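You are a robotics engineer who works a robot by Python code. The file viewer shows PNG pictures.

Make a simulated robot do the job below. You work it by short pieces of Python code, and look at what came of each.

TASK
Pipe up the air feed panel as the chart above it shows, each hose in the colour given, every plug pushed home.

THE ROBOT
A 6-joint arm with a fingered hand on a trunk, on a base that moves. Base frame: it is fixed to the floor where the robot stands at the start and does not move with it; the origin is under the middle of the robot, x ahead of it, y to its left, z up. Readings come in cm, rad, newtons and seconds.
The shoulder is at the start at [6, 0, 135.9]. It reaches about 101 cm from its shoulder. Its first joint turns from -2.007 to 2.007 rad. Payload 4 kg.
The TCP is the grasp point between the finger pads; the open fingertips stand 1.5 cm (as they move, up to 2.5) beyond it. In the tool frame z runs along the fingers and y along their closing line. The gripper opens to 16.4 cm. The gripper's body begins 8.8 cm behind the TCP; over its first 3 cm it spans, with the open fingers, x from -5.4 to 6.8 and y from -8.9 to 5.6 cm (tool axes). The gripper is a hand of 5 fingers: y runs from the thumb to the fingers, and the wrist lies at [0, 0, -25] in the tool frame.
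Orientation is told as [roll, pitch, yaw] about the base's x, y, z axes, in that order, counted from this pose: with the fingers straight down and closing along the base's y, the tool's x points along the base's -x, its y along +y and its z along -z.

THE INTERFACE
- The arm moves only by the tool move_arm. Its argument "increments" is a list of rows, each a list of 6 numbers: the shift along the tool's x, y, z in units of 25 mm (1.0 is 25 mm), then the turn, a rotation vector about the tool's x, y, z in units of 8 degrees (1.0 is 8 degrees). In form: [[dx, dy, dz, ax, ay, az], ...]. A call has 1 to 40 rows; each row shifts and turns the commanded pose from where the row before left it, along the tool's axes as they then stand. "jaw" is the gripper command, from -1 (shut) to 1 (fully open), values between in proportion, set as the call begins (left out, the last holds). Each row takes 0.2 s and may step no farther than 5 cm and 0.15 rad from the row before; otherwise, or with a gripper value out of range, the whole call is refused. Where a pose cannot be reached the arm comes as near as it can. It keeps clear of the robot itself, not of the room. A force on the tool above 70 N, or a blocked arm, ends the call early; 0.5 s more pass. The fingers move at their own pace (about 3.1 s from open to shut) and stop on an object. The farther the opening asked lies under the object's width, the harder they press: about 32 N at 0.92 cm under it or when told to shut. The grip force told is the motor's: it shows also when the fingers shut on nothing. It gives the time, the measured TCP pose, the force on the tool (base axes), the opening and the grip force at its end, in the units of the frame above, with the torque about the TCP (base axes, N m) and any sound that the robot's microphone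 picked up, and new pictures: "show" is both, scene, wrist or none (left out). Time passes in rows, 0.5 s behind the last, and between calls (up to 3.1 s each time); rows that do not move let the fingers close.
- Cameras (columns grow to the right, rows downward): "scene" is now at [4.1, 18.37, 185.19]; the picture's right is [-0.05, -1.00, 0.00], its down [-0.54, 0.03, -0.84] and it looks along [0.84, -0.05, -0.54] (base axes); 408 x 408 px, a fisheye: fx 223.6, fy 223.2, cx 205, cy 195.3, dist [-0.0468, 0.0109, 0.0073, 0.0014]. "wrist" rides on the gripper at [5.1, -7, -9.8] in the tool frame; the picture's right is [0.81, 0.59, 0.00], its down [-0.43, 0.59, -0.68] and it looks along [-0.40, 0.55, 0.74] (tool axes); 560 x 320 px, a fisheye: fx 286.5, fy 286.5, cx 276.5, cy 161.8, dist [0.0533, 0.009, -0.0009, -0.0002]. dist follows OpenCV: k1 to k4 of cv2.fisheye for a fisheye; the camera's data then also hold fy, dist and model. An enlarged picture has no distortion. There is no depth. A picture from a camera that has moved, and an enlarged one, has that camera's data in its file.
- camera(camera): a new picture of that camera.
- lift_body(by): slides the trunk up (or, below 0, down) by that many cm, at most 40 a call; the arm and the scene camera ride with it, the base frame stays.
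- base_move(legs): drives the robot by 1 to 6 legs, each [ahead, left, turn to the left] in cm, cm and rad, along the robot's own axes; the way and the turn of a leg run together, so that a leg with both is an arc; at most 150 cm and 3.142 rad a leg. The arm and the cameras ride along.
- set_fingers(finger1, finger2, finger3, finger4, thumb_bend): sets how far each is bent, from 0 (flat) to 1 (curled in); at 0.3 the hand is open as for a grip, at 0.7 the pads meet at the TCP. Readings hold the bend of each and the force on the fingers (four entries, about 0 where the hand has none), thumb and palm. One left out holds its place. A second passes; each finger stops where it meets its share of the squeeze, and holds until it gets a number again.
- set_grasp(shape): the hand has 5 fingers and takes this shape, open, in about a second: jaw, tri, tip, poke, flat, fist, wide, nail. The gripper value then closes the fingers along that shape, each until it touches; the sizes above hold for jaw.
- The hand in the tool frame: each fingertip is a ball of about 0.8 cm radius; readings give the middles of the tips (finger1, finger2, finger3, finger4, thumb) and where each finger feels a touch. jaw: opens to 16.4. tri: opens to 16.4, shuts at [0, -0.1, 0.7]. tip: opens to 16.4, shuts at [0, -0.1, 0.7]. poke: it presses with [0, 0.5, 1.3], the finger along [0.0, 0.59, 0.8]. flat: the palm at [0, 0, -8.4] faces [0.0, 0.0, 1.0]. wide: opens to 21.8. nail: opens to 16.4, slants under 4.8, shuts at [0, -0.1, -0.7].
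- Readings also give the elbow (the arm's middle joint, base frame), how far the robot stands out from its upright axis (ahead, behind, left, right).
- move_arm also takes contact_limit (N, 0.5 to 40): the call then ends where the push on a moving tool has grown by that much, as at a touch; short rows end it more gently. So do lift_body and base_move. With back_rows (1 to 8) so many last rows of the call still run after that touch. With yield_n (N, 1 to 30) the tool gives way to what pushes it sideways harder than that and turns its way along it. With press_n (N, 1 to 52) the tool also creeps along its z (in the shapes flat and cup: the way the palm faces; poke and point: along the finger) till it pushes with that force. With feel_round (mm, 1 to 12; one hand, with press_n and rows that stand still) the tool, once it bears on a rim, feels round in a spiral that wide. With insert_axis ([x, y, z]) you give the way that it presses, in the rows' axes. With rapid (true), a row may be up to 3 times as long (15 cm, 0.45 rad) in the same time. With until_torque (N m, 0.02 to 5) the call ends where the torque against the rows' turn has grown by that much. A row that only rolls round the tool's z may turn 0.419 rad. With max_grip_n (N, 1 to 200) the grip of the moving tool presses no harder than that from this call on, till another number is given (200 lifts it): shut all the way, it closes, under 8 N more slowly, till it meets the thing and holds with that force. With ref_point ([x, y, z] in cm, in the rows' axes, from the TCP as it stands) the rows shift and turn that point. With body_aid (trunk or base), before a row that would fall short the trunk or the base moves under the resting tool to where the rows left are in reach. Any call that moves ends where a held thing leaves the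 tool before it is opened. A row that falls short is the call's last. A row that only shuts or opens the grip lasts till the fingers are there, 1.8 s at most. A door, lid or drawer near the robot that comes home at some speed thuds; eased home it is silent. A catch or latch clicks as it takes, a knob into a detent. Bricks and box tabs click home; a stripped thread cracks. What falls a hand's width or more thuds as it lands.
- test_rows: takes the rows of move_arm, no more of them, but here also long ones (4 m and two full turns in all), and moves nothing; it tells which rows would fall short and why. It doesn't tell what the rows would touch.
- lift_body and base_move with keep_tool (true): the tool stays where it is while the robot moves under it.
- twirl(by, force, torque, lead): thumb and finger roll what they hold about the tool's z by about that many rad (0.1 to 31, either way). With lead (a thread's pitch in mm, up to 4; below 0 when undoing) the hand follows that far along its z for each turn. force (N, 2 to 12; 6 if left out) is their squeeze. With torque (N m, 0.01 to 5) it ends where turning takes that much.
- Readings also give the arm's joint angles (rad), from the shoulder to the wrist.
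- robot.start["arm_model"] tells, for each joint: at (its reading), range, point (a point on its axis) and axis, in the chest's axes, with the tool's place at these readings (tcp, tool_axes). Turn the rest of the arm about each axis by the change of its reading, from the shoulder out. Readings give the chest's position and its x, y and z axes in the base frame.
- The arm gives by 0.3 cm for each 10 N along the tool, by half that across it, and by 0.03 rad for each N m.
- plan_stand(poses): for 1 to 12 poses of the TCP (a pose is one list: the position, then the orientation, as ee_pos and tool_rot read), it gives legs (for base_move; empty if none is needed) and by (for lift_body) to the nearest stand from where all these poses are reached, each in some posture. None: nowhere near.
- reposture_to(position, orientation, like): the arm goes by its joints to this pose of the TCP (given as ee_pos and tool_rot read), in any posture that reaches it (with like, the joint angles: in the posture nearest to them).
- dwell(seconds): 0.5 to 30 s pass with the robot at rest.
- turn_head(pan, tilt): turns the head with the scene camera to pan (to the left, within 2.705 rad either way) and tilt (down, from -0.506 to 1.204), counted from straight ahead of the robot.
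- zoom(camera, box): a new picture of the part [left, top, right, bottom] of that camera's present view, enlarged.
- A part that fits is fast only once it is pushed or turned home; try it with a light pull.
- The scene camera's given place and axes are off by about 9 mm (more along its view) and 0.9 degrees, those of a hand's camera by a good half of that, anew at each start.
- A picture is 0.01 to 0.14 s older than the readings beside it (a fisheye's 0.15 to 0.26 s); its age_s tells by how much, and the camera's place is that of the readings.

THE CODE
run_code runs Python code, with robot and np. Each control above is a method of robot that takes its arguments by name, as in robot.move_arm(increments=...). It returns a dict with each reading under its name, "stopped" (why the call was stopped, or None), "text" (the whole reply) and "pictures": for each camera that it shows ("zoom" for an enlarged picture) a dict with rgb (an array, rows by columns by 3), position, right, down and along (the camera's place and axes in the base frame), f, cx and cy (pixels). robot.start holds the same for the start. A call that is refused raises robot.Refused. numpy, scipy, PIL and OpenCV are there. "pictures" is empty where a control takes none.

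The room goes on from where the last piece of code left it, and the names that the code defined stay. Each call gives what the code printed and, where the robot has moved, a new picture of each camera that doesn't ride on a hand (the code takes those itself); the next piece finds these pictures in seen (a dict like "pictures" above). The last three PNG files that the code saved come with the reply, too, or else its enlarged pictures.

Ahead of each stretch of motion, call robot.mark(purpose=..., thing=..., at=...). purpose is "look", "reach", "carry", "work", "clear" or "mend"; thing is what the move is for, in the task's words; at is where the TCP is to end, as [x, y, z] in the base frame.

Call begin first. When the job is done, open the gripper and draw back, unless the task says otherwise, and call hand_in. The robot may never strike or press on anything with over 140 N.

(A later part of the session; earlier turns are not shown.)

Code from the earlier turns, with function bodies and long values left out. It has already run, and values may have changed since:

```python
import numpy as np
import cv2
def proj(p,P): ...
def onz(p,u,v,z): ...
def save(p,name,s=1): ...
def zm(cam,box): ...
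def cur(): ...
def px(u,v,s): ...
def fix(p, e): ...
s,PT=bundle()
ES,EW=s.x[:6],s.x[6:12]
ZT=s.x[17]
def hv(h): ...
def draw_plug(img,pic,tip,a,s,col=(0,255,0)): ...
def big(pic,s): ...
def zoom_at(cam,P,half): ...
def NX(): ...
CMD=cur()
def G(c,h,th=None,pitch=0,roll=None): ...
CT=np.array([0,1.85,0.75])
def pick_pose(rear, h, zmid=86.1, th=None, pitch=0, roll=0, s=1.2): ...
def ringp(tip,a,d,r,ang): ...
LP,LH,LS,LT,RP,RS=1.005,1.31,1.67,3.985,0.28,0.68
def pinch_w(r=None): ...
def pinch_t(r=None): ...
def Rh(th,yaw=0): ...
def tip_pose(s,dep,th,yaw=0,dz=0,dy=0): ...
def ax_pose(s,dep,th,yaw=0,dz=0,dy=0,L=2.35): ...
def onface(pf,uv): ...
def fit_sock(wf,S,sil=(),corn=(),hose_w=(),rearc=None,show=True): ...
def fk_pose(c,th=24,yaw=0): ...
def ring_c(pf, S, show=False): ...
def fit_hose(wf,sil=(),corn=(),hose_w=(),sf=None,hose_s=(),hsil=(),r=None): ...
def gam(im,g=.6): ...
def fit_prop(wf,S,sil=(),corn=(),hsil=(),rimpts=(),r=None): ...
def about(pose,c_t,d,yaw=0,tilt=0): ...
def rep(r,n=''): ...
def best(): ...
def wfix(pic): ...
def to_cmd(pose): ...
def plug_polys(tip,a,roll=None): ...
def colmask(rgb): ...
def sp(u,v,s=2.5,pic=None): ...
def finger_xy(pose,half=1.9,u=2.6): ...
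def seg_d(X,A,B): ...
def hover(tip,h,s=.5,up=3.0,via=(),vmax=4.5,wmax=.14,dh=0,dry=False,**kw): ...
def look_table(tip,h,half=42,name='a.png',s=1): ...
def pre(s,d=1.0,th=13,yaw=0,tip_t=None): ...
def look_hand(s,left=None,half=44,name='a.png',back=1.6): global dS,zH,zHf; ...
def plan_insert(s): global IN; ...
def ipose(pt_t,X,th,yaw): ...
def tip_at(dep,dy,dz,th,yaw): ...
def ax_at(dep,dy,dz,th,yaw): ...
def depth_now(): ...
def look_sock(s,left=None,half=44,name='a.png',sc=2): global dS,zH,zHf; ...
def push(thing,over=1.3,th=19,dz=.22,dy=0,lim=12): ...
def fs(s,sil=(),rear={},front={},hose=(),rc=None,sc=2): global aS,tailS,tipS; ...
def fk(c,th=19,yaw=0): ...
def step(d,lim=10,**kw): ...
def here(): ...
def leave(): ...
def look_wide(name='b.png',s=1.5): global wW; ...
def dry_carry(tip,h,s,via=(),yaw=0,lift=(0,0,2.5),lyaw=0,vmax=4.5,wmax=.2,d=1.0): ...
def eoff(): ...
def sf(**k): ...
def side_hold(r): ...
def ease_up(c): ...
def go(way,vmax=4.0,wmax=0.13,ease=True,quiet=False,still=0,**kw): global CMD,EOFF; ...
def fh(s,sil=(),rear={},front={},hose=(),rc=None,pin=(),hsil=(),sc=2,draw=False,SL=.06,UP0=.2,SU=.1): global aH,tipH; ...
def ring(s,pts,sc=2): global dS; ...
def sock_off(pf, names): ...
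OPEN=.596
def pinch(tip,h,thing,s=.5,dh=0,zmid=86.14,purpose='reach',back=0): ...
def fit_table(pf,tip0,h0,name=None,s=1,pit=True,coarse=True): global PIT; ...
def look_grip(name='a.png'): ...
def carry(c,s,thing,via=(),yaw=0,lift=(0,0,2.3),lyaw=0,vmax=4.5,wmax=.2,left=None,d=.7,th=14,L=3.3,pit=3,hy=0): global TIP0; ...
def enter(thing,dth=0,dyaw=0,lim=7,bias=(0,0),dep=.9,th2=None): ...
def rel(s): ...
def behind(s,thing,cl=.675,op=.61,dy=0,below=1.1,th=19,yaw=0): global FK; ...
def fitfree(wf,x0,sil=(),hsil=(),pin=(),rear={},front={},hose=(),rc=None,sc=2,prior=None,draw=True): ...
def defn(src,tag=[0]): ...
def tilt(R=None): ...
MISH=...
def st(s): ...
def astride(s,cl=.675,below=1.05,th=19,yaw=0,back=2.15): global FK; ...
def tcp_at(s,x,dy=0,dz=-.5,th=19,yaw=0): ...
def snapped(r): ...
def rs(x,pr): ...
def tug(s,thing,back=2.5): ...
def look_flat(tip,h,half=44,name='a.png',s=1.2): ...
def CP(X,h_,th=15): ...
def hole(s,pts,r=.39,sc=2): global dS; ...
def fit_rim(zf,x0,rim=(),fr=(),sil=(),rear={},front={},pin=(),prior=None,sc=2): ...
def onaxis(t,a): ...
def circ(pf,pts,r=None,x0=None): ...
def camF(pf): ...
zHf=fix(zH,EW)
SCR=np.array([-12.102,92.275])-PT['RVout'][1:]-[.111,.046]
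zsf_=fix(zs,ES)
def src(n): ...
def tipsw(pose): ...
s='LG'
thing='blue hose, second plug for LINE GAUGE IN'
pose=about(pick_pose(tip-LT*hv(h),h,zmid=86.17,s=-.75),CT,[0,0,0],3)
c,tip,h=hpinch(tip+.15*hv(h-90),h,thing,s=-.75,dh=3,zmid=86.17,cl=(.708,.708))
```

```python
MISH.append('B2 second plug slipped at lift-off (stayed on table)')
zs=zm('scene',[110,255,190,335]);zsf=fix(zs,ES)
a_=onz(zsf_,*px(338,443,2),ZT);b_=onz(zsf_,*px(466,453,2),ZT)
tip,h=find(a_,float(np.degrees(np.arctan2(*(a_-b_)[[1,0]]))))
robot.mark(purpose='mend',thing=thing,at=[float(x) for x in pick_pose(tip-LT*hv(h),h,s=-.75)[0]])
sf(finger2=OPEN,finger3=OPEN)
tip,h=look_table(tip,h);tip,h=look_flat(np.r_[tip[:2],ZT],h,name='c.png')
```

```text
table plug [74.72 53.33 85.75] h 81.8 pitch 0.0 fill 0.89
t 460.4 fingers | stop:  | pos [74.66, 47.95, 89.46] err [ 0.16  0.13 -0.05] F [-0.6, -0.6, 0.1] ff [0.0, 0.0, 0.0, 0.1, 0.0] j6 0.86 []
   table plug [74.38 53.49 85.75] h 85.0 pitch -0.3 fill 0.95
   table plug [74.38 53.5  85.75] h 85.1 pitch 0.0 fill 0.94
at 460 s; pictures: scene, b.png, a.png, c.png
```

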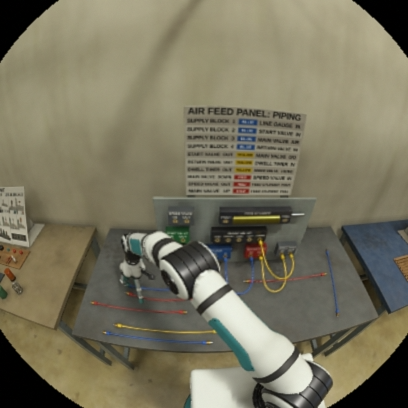

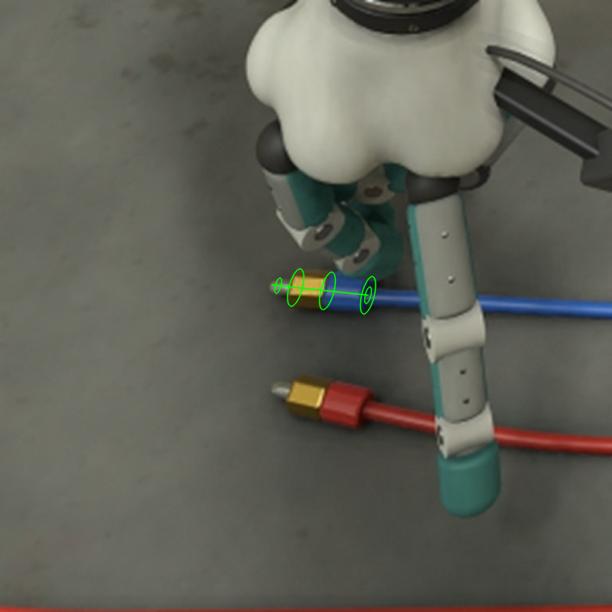

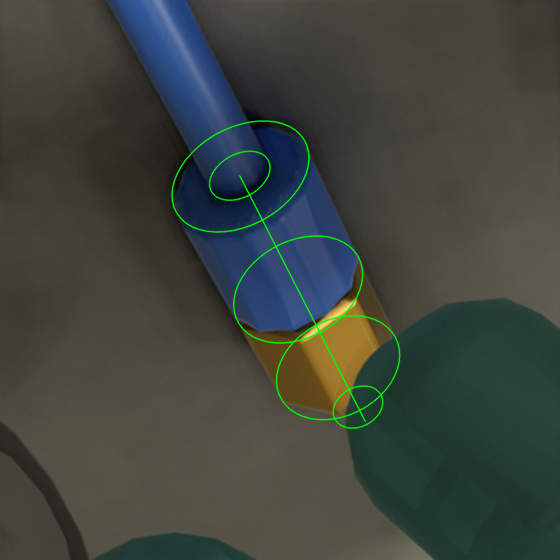

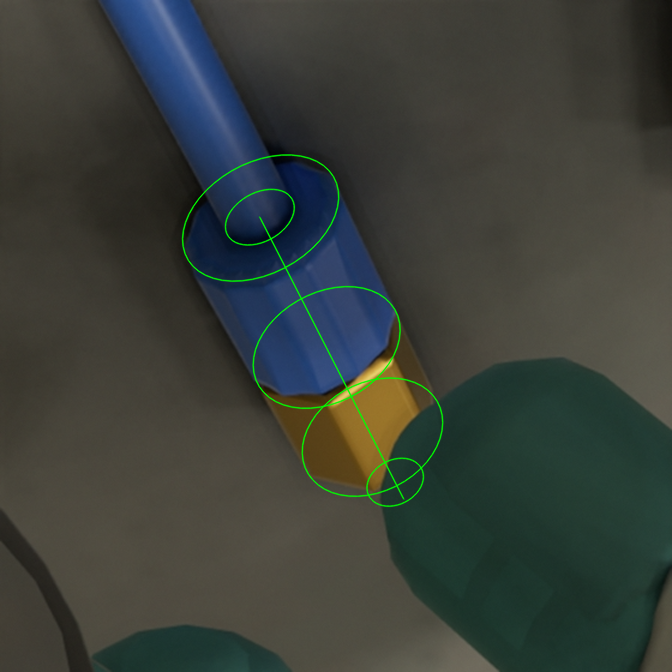

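```python
c,tip,h=hpinch(tip,h,thing,s=-.75,dh=3,zmid=86.15,cl=(.708,.708),purpose='mend')
```

```text
t 461.6 5 | stop:  | pos [74.11, 46.75, 86.66] err [ 0.25 -0.    0.19] F [0.2, -0.4, 0.2] ff [0.1, 0.1, 0.0, 0.1, 0.0] j6 0.74 []
   table plug [74.18 53.07 85.75] h 85.3 pitch 0.0 fill 0.89
   off along -0.39 lat 0.35 dz -0.11
   NOT CLOSED
at 462 s; pictures: scene, c.png
```

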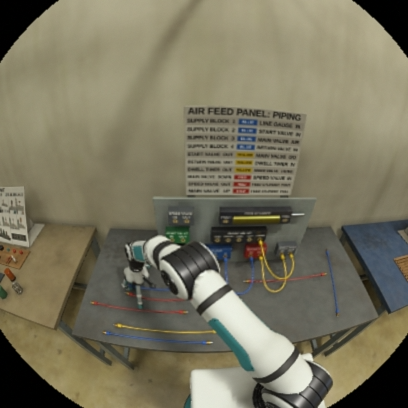

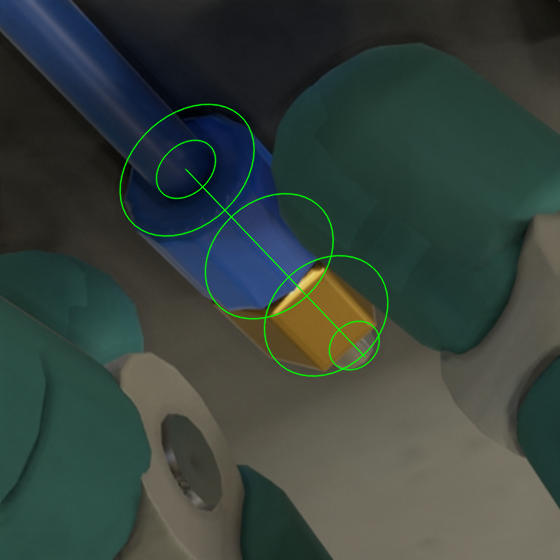

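```python
t1,h1=look_flat(np.r_[tip[:2],ZT],h,name='b.png');t2,h2=look_table(np.r_[tip[:2],ZT],h,name='a.png')
print(cur()[0],best()[0],CMD[0],eoff())
t3,h3=find(tip,h,name='c.png')
p,R=cur();print(np.round(p+R@CT,2),tipsw(cur()))
```

```text
table plug [74.09 53.08 85.75] h 85.5 pitch 0.0 fill 0.90
   table plug [74.12 52.94 85.68] h 83.4 pitch -4.2 fill 0.92
[74.11 46.75 86.66] [74.039 46.79  86.597] [73.858 46.751 86.466] [0.109 0.079 0.069]
   table plug [74.37 53.18 85.75] h 84.9 pitch 0.0 fill 0.76
[74.17 48.71 86.31] [[62.88 43.4  86.84]
 [72.36 49.32 86.55]
 [76.02 49.24 86.65]
 [85.1  42.71 86.97]
 [74.1  48.75 91.22]]
at 462 s; pictures: b.png, a.png, c.png
```

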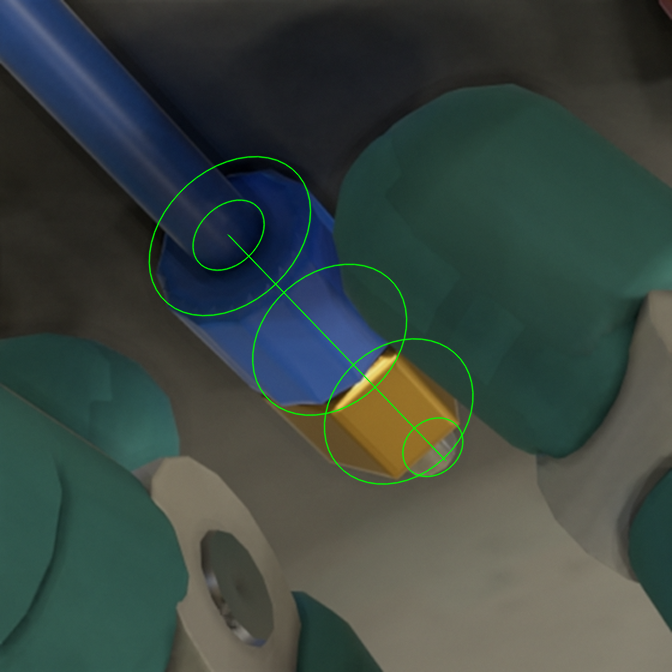

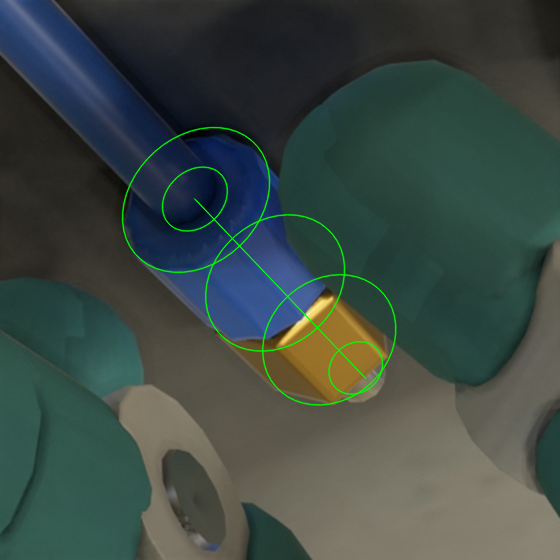

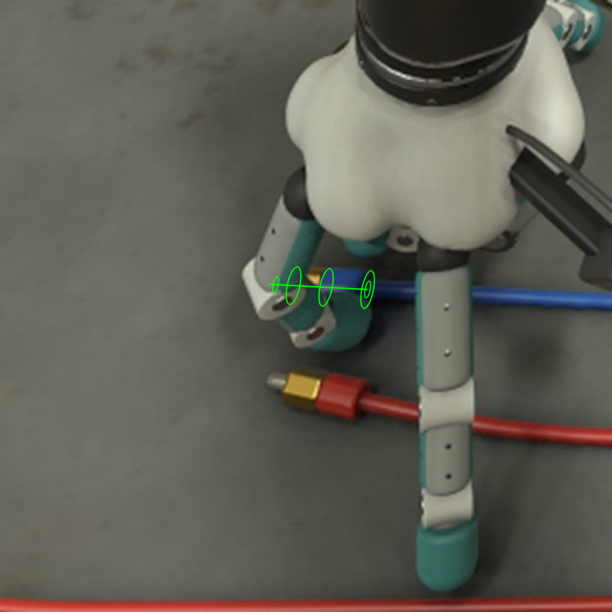

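```python
tip,h=np.r_[(t1[:2]+t2[:2])/2,ZT],85.
p,R=cur();e=tip-(LT+.75)*hv(h)-(p+R@CT);e[2]=-.08;print(e)
e[0]*=.8
robot.mark(purpose='mend',thing=thing,at=[float(x) for x in p+e])
r=go([(CMD[0]+e,CMD[1])],vmax=.6,ease=False,still=2)
zf=fix(zoom_at('wrist',tip-2.3*hv(h),44),EW);t1,h1=fit_table(zf,tip,h,'c.png',1,pit=False,coarse=False);p,R=cur()
e=t1-(LT+.75)*hv(h1)-(p+R@CT);print(np.round([e@hv(h1),e@hv(h1+90)],2),np.round(p+R@CT,2))
if abs(e@hv(h1))<.3 and abs(e@hv(h1+90))<.35:
    r=sf(finger2=.708,finger3=.708);print('   tips',r['fingertips'][1:3],'pinch z %.2f'%pinch_w()[2])
    z=zoom_at('wrist',pinch_w()+2.3*hv(h),46);im=gam(big(z,1.5),.7);draw_plug(im,fix(z,EW),t1,hv(h1),1.5);save(im,'a.png')
```

```text
[-0.478 -0.419 -0.08 ]
t 462.3 3 | stop:  | pos [73.86, 46.35, 86.5] err [0.38 0.02 0.11] F [-0.1, -0.6, -1.2] ff [0.0, 0.1, 0.1, 0.0, 0.1] j6 0.724 []
   table plug [74.15 53.06 85.75] h 85.6 pitch 0.0 fill 0.91
[0.01 0.13] [73.92 48.31 86.15]
t 463.6 fingers | stop:  | pos [73.61, 46.43, 86.71] err [0.13 0.1  0.32] F [-0.5, 0.1, 4.3] ff [0.0, 3.5, 0.0, 0.0, 0.0] j6 0.728 []
   tips [[0.71, 0.78, 0.97], [-1.05, 0.79, 0.8]] pinch z 86.01
at 464 s; pictures: scene, c.png, a.png
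```

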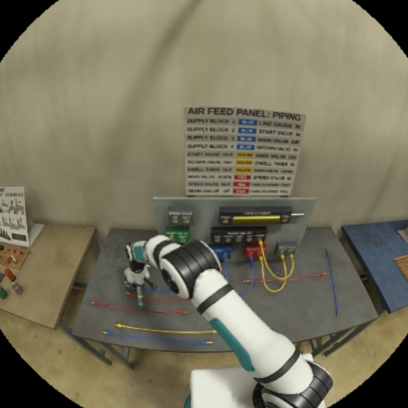

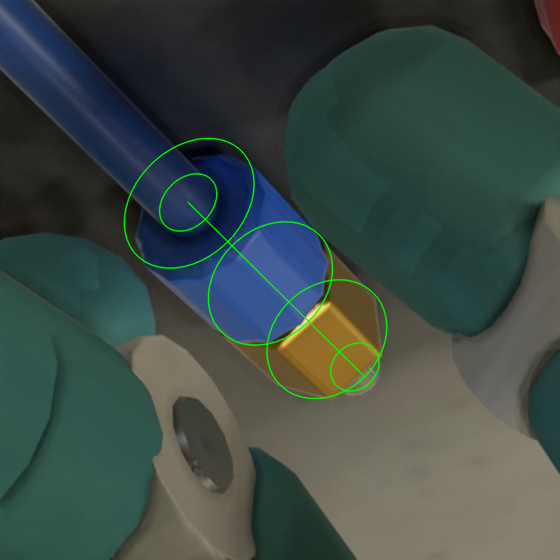

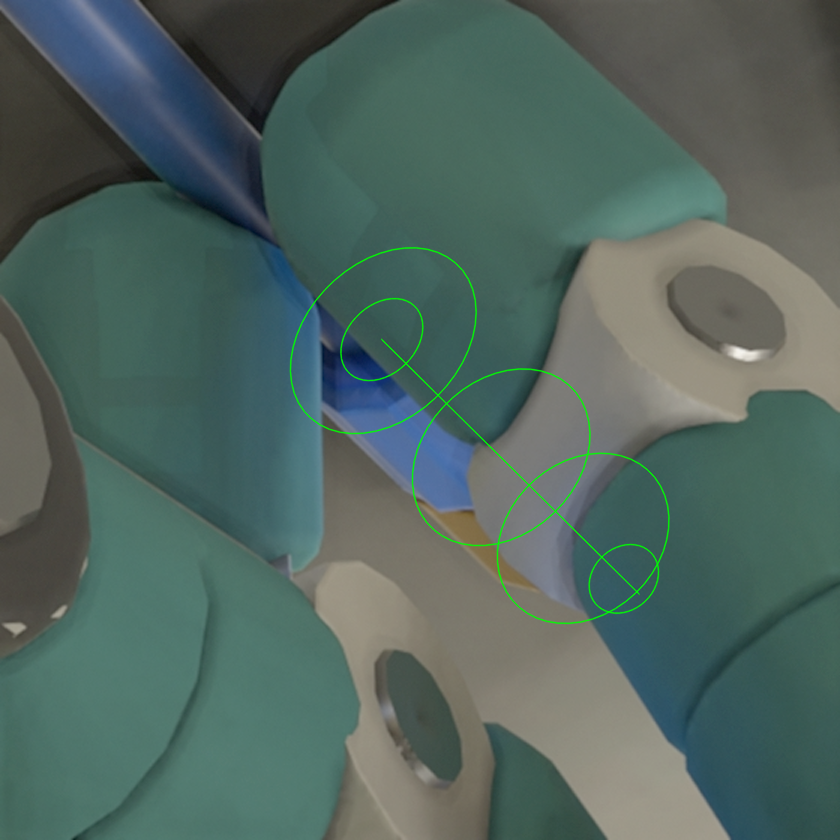

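```python
lift1(s,thing,(0,-.4,3.1),0)
```

```text
t 464.9 6 | stop:  | pos [73.8, 45.93, 89.67] err [ 0.32 -0.    0.18] F [-0.6, 0.5, -0.4] ff [0.0, 0.1, 0.0, 0.0, 0.0] j6 0.752 []
   tips [[11.12, -3.57, -0.99], [0.56, 0.49, 0.92], [-1.1, 0.61, 0.81], [-11.11, -3.57, -1.01]]
at 465 s; pictures: scene, a.png, b.png
```

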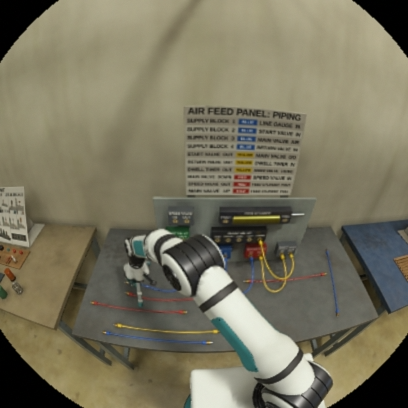

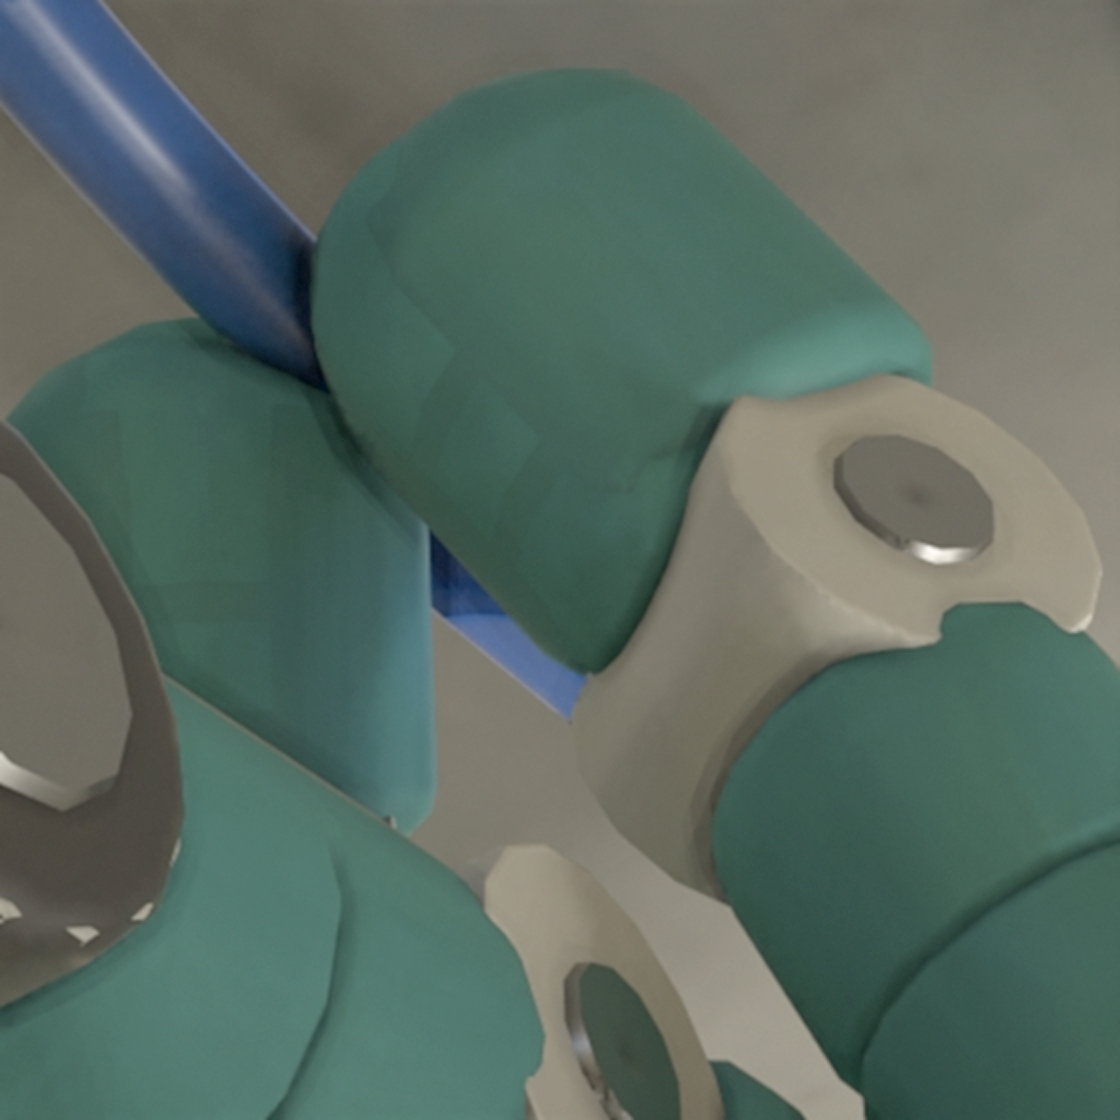

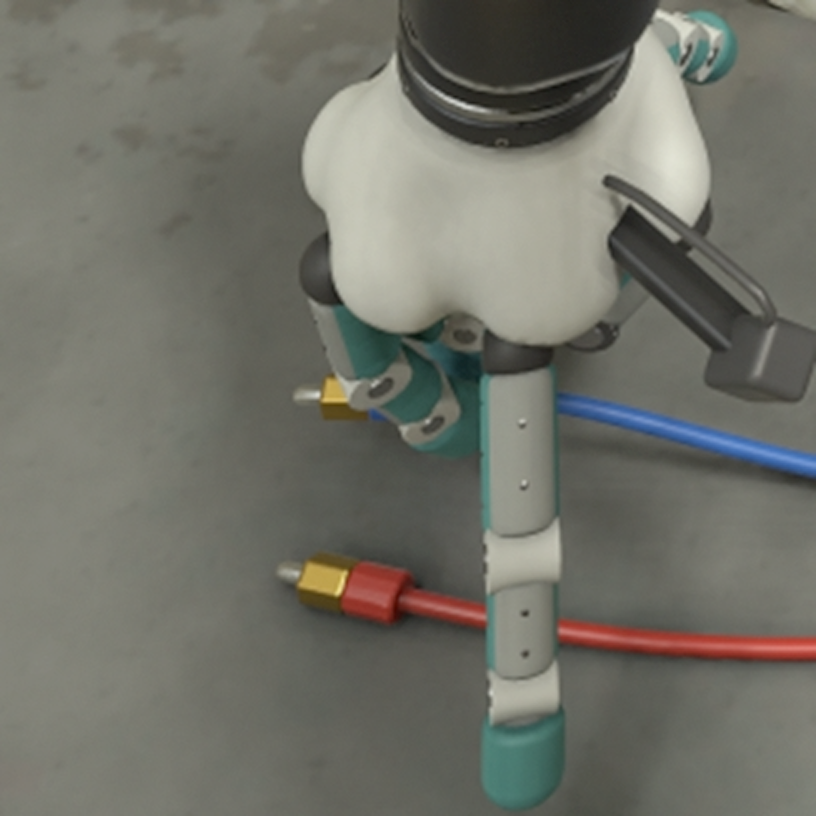

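```python
sides()
```

```text
t 466.2 fingers | stop:  | pos [73.8, 45.95, 89.64] err [0.32 0.02 0.15] F [-0.4, -1.0, 0.1] ff [0.0, 0.0, 0.0, 0.1, 0.0] j6 0.754 []
    [0.68, 0.68, 0.67, 0.68, 1.0] [[0.97, -0.61, 0.8], [0.63, 0.68, 0.92], [-1.1, 0.78, 0.78], [-0.99, -0.49, 0.73]] [0.1, 0.0, 0.1, 0.1, 0.0, 0.0]
at 468 s; pictures: scene, a.png, b.png
```

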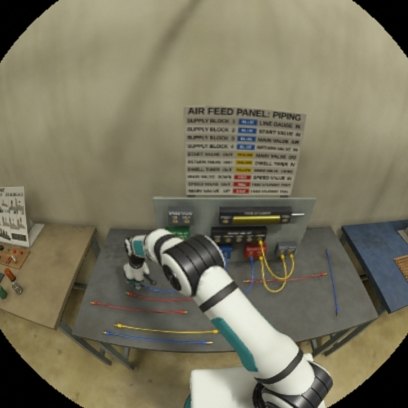

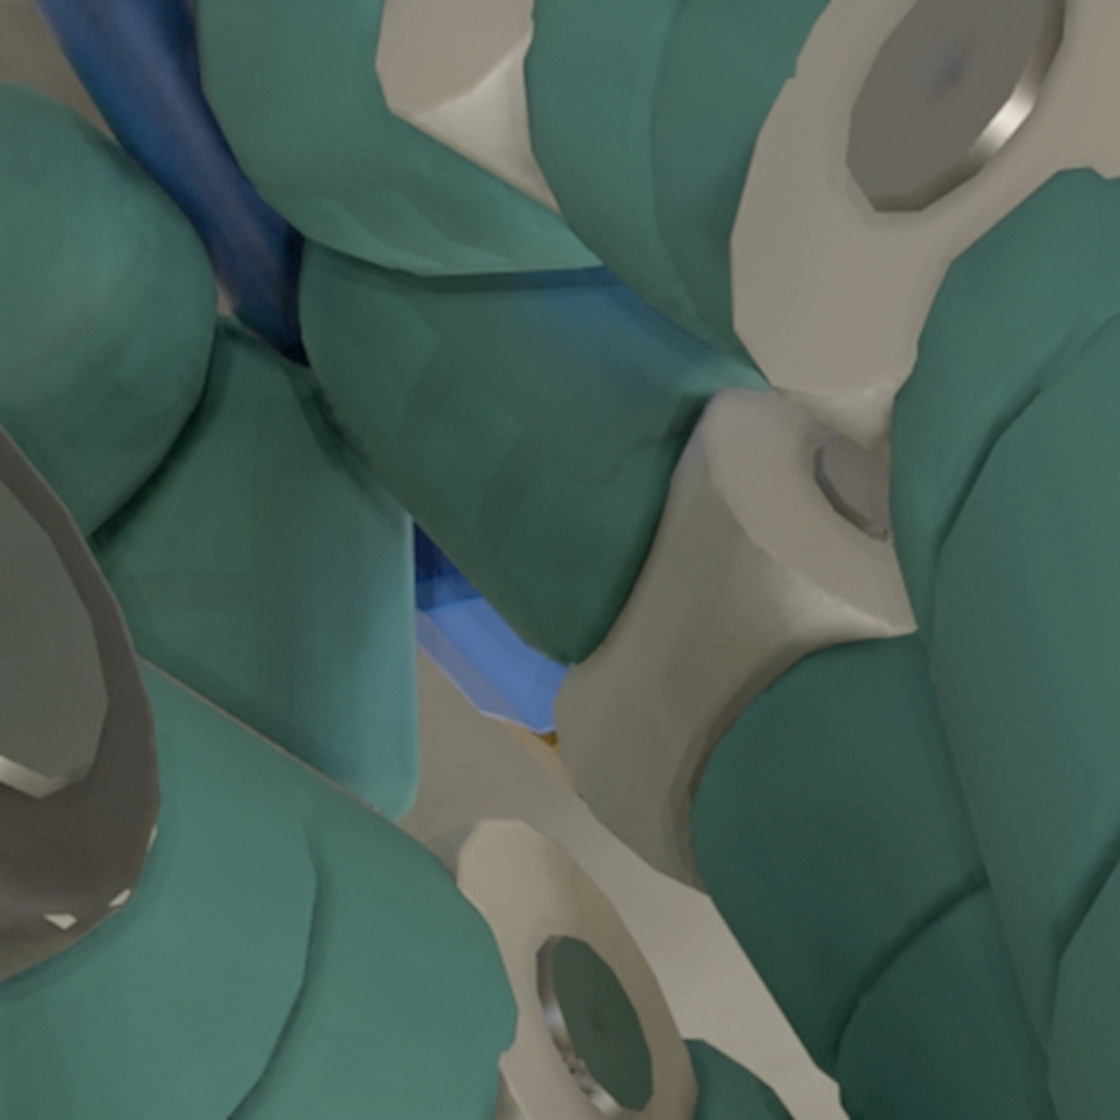

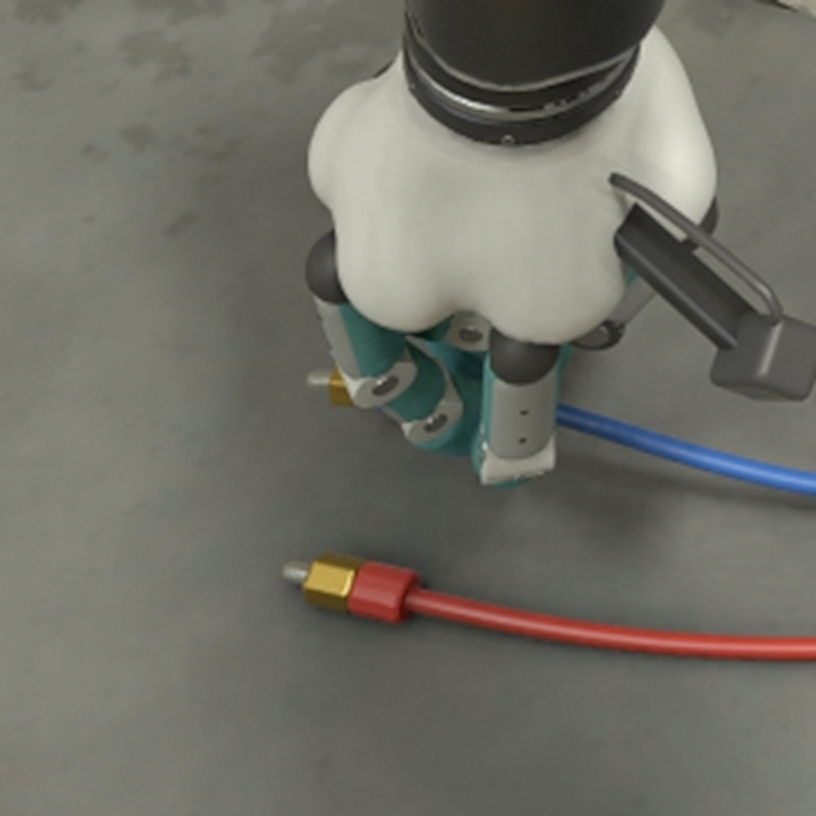

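```python
t_,a_=wfit(dict(sil=[(420,646),(450,679),(482,712)],rim=[(422,609),(448,605),(472,596)],fr=[(505,721),(543,733)],hsil=[(520,743),(560,781)]),
 [dict(pic=zsf_,sg=.04,shift=1,pin=[(307,379),(320,371),(320,388)],hsil=[(330,380),(330,400),(342,406)],hose=[(570,416),(650,441),(730,465),(800,482)])],draw=True)
```

```text
tip [74.86 52.21 88.23] head 81.8 (in hand -8.0) pitch -5.0 L 5.48 lat -0.12 up 0.32 rms 0.85 sd [0.1  0.11 0.14 1.06 1.24] k [ 0.059 -0.058  0.015  0.     0.045 -0.003  0.   ] shift [-0.09 -0.06  0.    0.  ]
   tip in tool [-0.87  5.86  2.68] rel pitch -16.9
at 468 s; pictures: b.png, c.png
```

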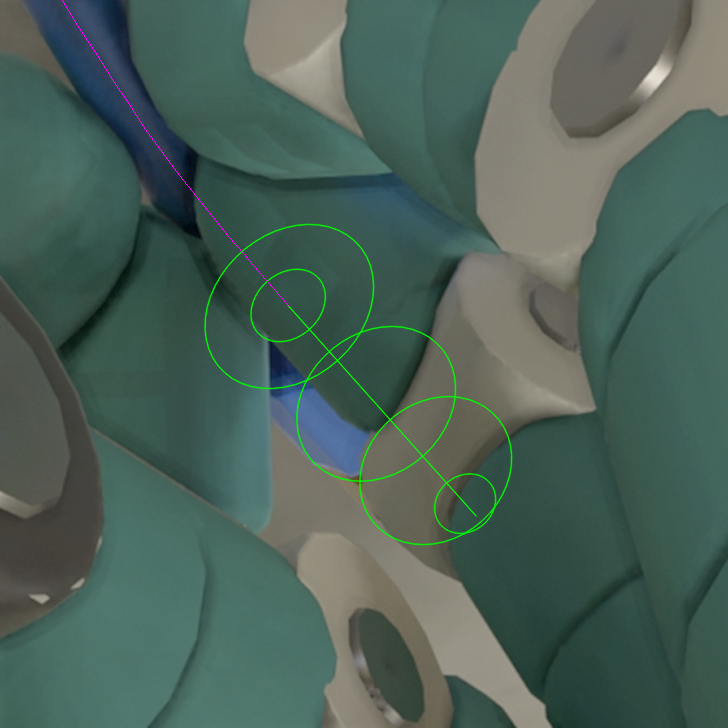

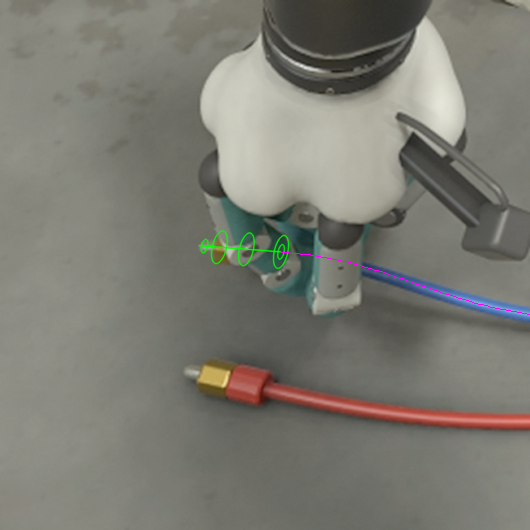

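```python
setgrip(t_,a_)
via=[to_cmd(G([72.5,44,91],66,13)),to_cmd(G([73.5,35,94],30,16))]
hcarry(s,thing,via,th=18,yaw=4,d=1.0,dry=True)
```

```text
14 rows th 18.0 yaw 4.0 {'table': (3.08, 'f1', 0), 'panel': (7.73, 'f3', 13), 'blocks': (4.33, 'f3', 13), 'barrel': (21.73, 'body', 13)}
every row is in reach
at 468 s; pictures: scene
```

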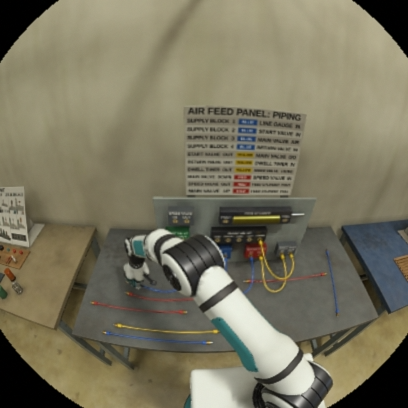

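```python
r=hcarry(s,thing,via,th=18,yaw=3,d=1.0,vmax=2.8,wmax=.11);sview(s)
```

```text
16 rows th 18.0 yaw 3.0 {'table': (3.04, 'f1', 0), 'panel': (7.76, 'f3', 15), 'blocks': (4.36, 'f3', 15), 'barrel': (21.88, 'body', 15)}
t 471.9 18 | stop:  | pos [79.37, 30.58, 94.62] err [0.14 0.16 0.2 ] F [-1.3, 0.1, -0.5] ff [0.1, 0.0, 0.0, 0.0, 0.1] j6 0.504 []
   tips [[0.63, 0.68, 0.92], [-1.03, 0.85, 0.92]] touch [0, 0] bend [0.68, 0.66] rel [-6.36  0.71  0.27] tcp -7.40 th 18.4
   ring off [ 0.098 -0.063] pts 10 / 10
socket at [[419. 354.]]
at 472 s; pictures: scene, a.png, b.png
```

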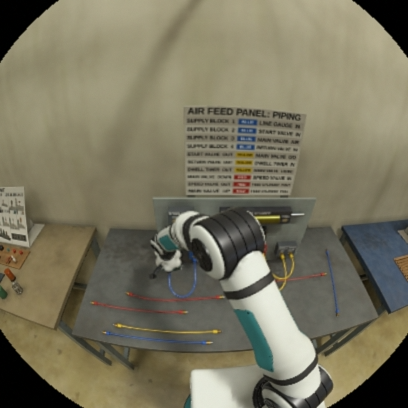

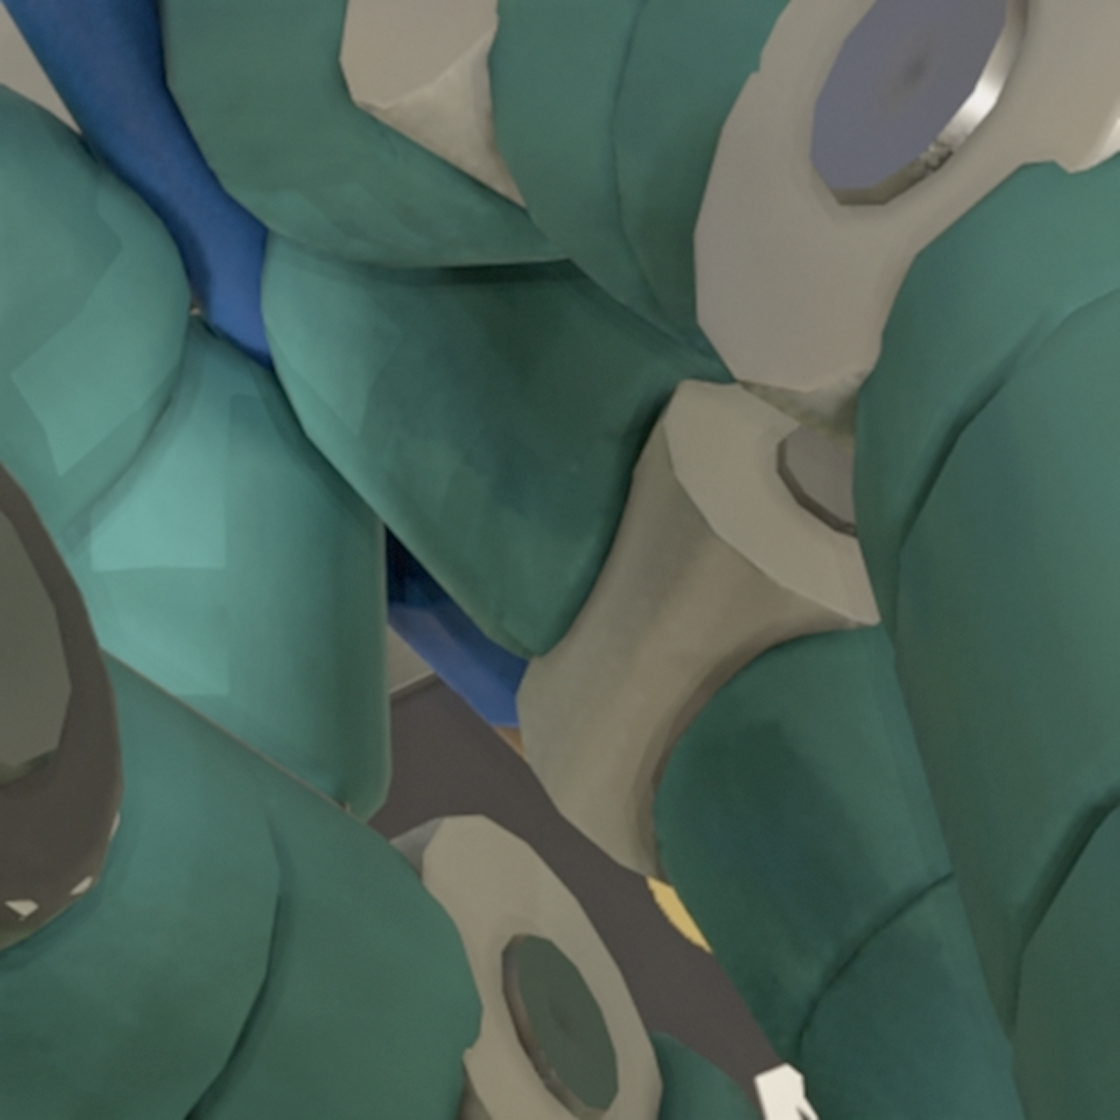

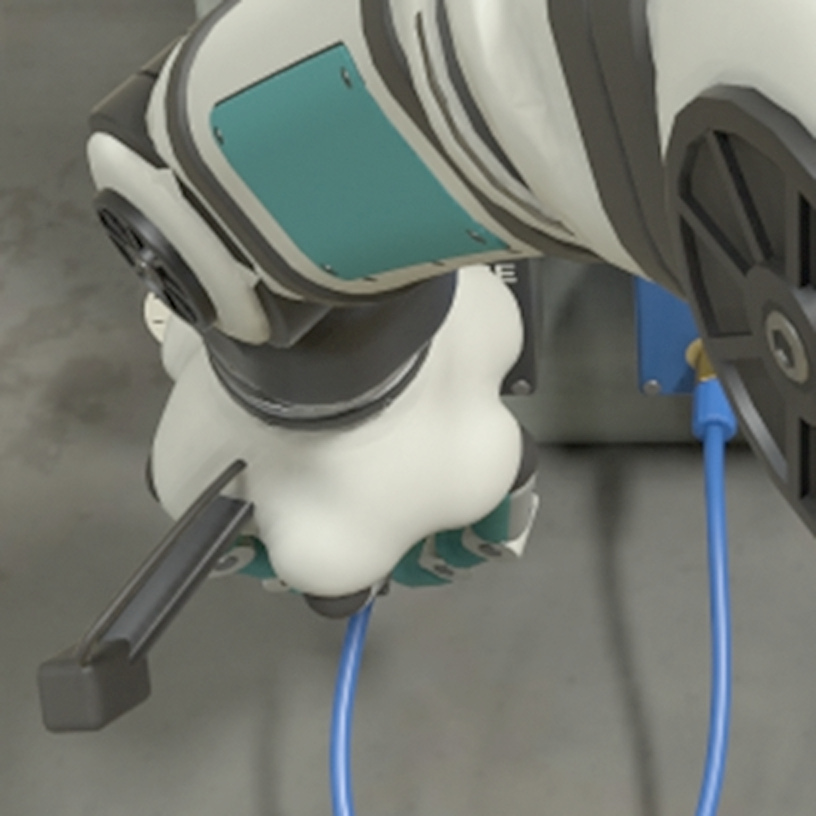

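```python
t_,a_=wfit(dict(sil=[(392,630),(430,667),(470,706)],rim=[(392,606),(418,604),(442,598)],fr=[(492,724),(516,726)],hsil=[(503,736),(522,757)],hose=[(85,50),(140,135),(205,225),(240,300)]),
 [dict(pic=zsf_,sg=.04,shift=1,hose=[(360,615),(348,680),(341,750),(343,810)])],yaw=(-5,2.5),rp=(-17,2.5),s=s,draw=True)
z3=zoom_at('wrist',PT[s],110);z3f=fix(z3,EW);im=gam(big(z3,2),.7)
for n in('LG','S1','S2','STin','STout'): 
    cv2.polylines(im,[np.round((proj(z3f,ringp(PT[n],NX(),0,.94,np.linspace(0,2*np.pi,40)))+.5)*2).astype(np.int32)],True,(0,255,0),1)
save(im,'a.png');print(SCR)
```

```text
tip [85.59 29.95 94.07] head -3.0 (in hand -6.1) pitch 2.8 L 5.22 lat 0.05 up 0.20 rms 0.63 sd [0.21 0.17 0.21 1.4  1.89] k [ 0.039 -0.042  0.012  0.001  0.044  0.005  0.   ] shift [0. 0. 0. 0.]
   tip in tool [-0.8   5.71  2.48] rel pitch -15.6 [-1.16  0.15  0.4 ]
[-2.175 -1.505]
at 472 s; pictures: b.png, c.png, a.png
```

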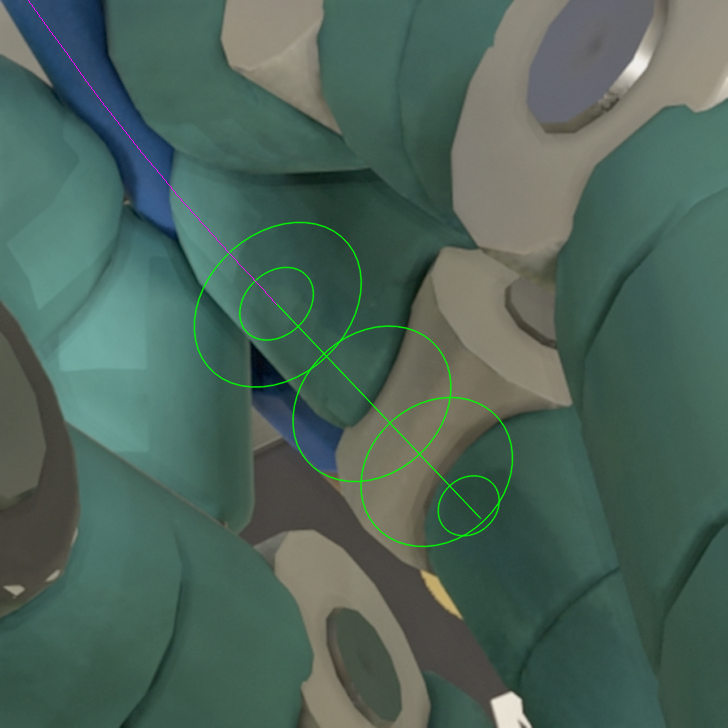

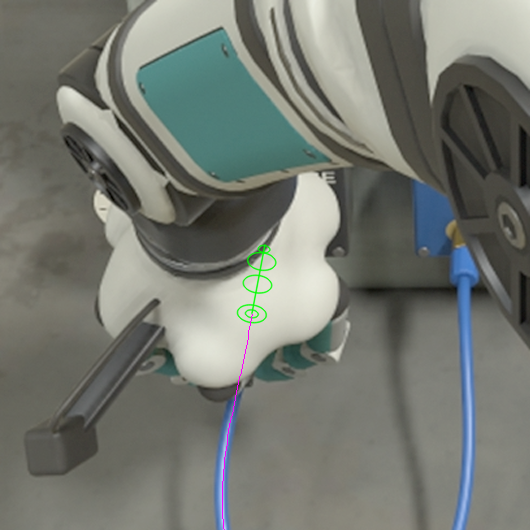

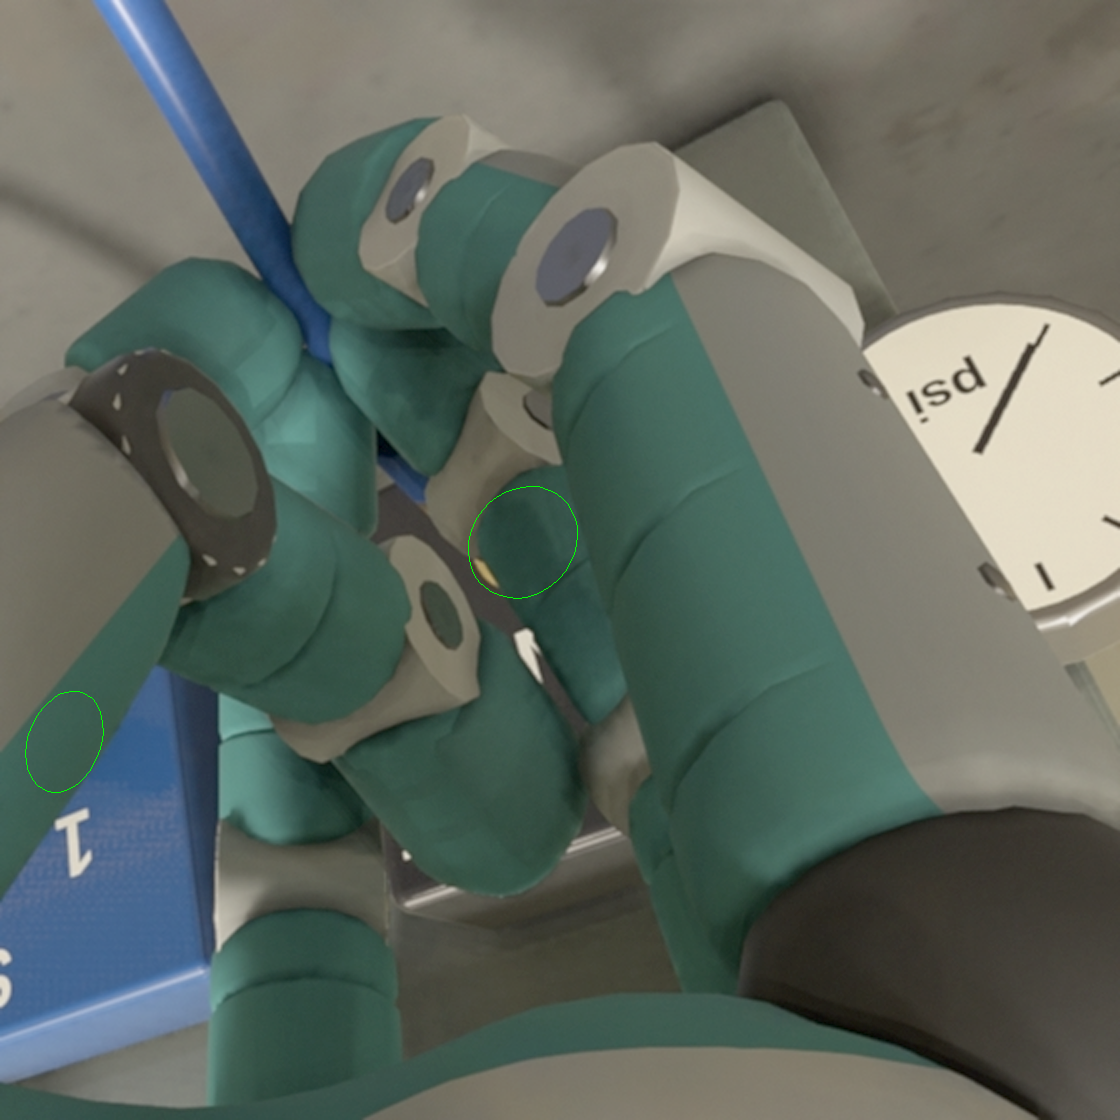

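```python
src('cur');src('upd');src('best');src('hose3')
zH0,zs0,pose0,ST0=PICS[-1]
def to_tool(pic,pose):
    p,R=pose;q=dict(pic);q['position']=R.T@(pic['position']-p)
    for k in('right','down','along'): q[k]=R.T@pic[k]
    return q
def warp(pa,pb):
    # picture pa drawn in the pixel grid of pb (same camera centre)
    Ka=np.array([[pa['f'],0,pa['cx']],[0,pa['f'],pa['cy']],[0,0,1]]);Kb=np.array([[pb['f'],0,pb['cx']],[0,pb['f'],pb['cy']],[0,0,1]])
    Ra=np.array([pa['right'],pa['down'],pa['along']]);Rb=np.array([pb['right'],pb['down'],pb['along']])
    return cv2.warpPerspective(pa['rgb'],Kb@Rb@Ra.T@np.linalg.inv(Ka),pb['rgb'].shape[1::-1],flags=cv2.INTER_CUBIC)
A0=warp(to_tool(zH0,pose0),to_tool(zHf,cur()))
cr=lambda I:cv2.resize(I[230:430,150:350],None,fx=4,fy=4,interpolation=cv2.INTER_CUBIC)
save(np.hstack([gam(cr(A0),.7),gam(cr(zHf['rgb']),.55)]),'a.png')
```

```text
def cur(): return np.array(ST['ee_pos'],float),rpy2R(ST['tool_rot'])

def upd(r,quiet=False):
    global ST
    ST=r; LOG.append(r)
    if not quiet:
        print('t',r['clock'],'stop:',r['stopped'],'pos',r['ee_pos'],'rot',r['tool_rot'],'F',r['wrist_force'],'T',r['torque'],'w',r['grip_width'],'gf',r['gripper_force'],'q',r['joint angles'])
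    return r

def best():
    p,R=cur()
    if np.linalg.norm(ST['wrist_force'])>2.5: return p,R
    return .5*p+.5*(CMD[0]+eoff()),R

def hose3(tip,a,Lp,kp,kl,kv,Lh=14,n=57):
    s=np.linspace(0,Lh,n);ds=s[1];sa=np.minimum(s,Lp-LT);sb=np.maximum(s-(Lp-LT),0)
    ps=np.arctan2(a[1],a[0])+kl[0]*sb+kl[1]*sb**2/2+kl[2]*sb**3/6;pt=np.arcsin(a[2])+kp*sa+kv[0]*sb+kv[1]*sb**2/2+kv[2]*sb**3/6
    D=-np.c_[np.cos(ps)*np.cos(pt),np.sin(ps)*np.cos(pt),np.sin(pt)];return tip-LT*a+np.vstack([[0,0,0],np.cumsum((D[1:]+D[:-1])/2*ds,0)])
at 472 s; pictures: a.png
```

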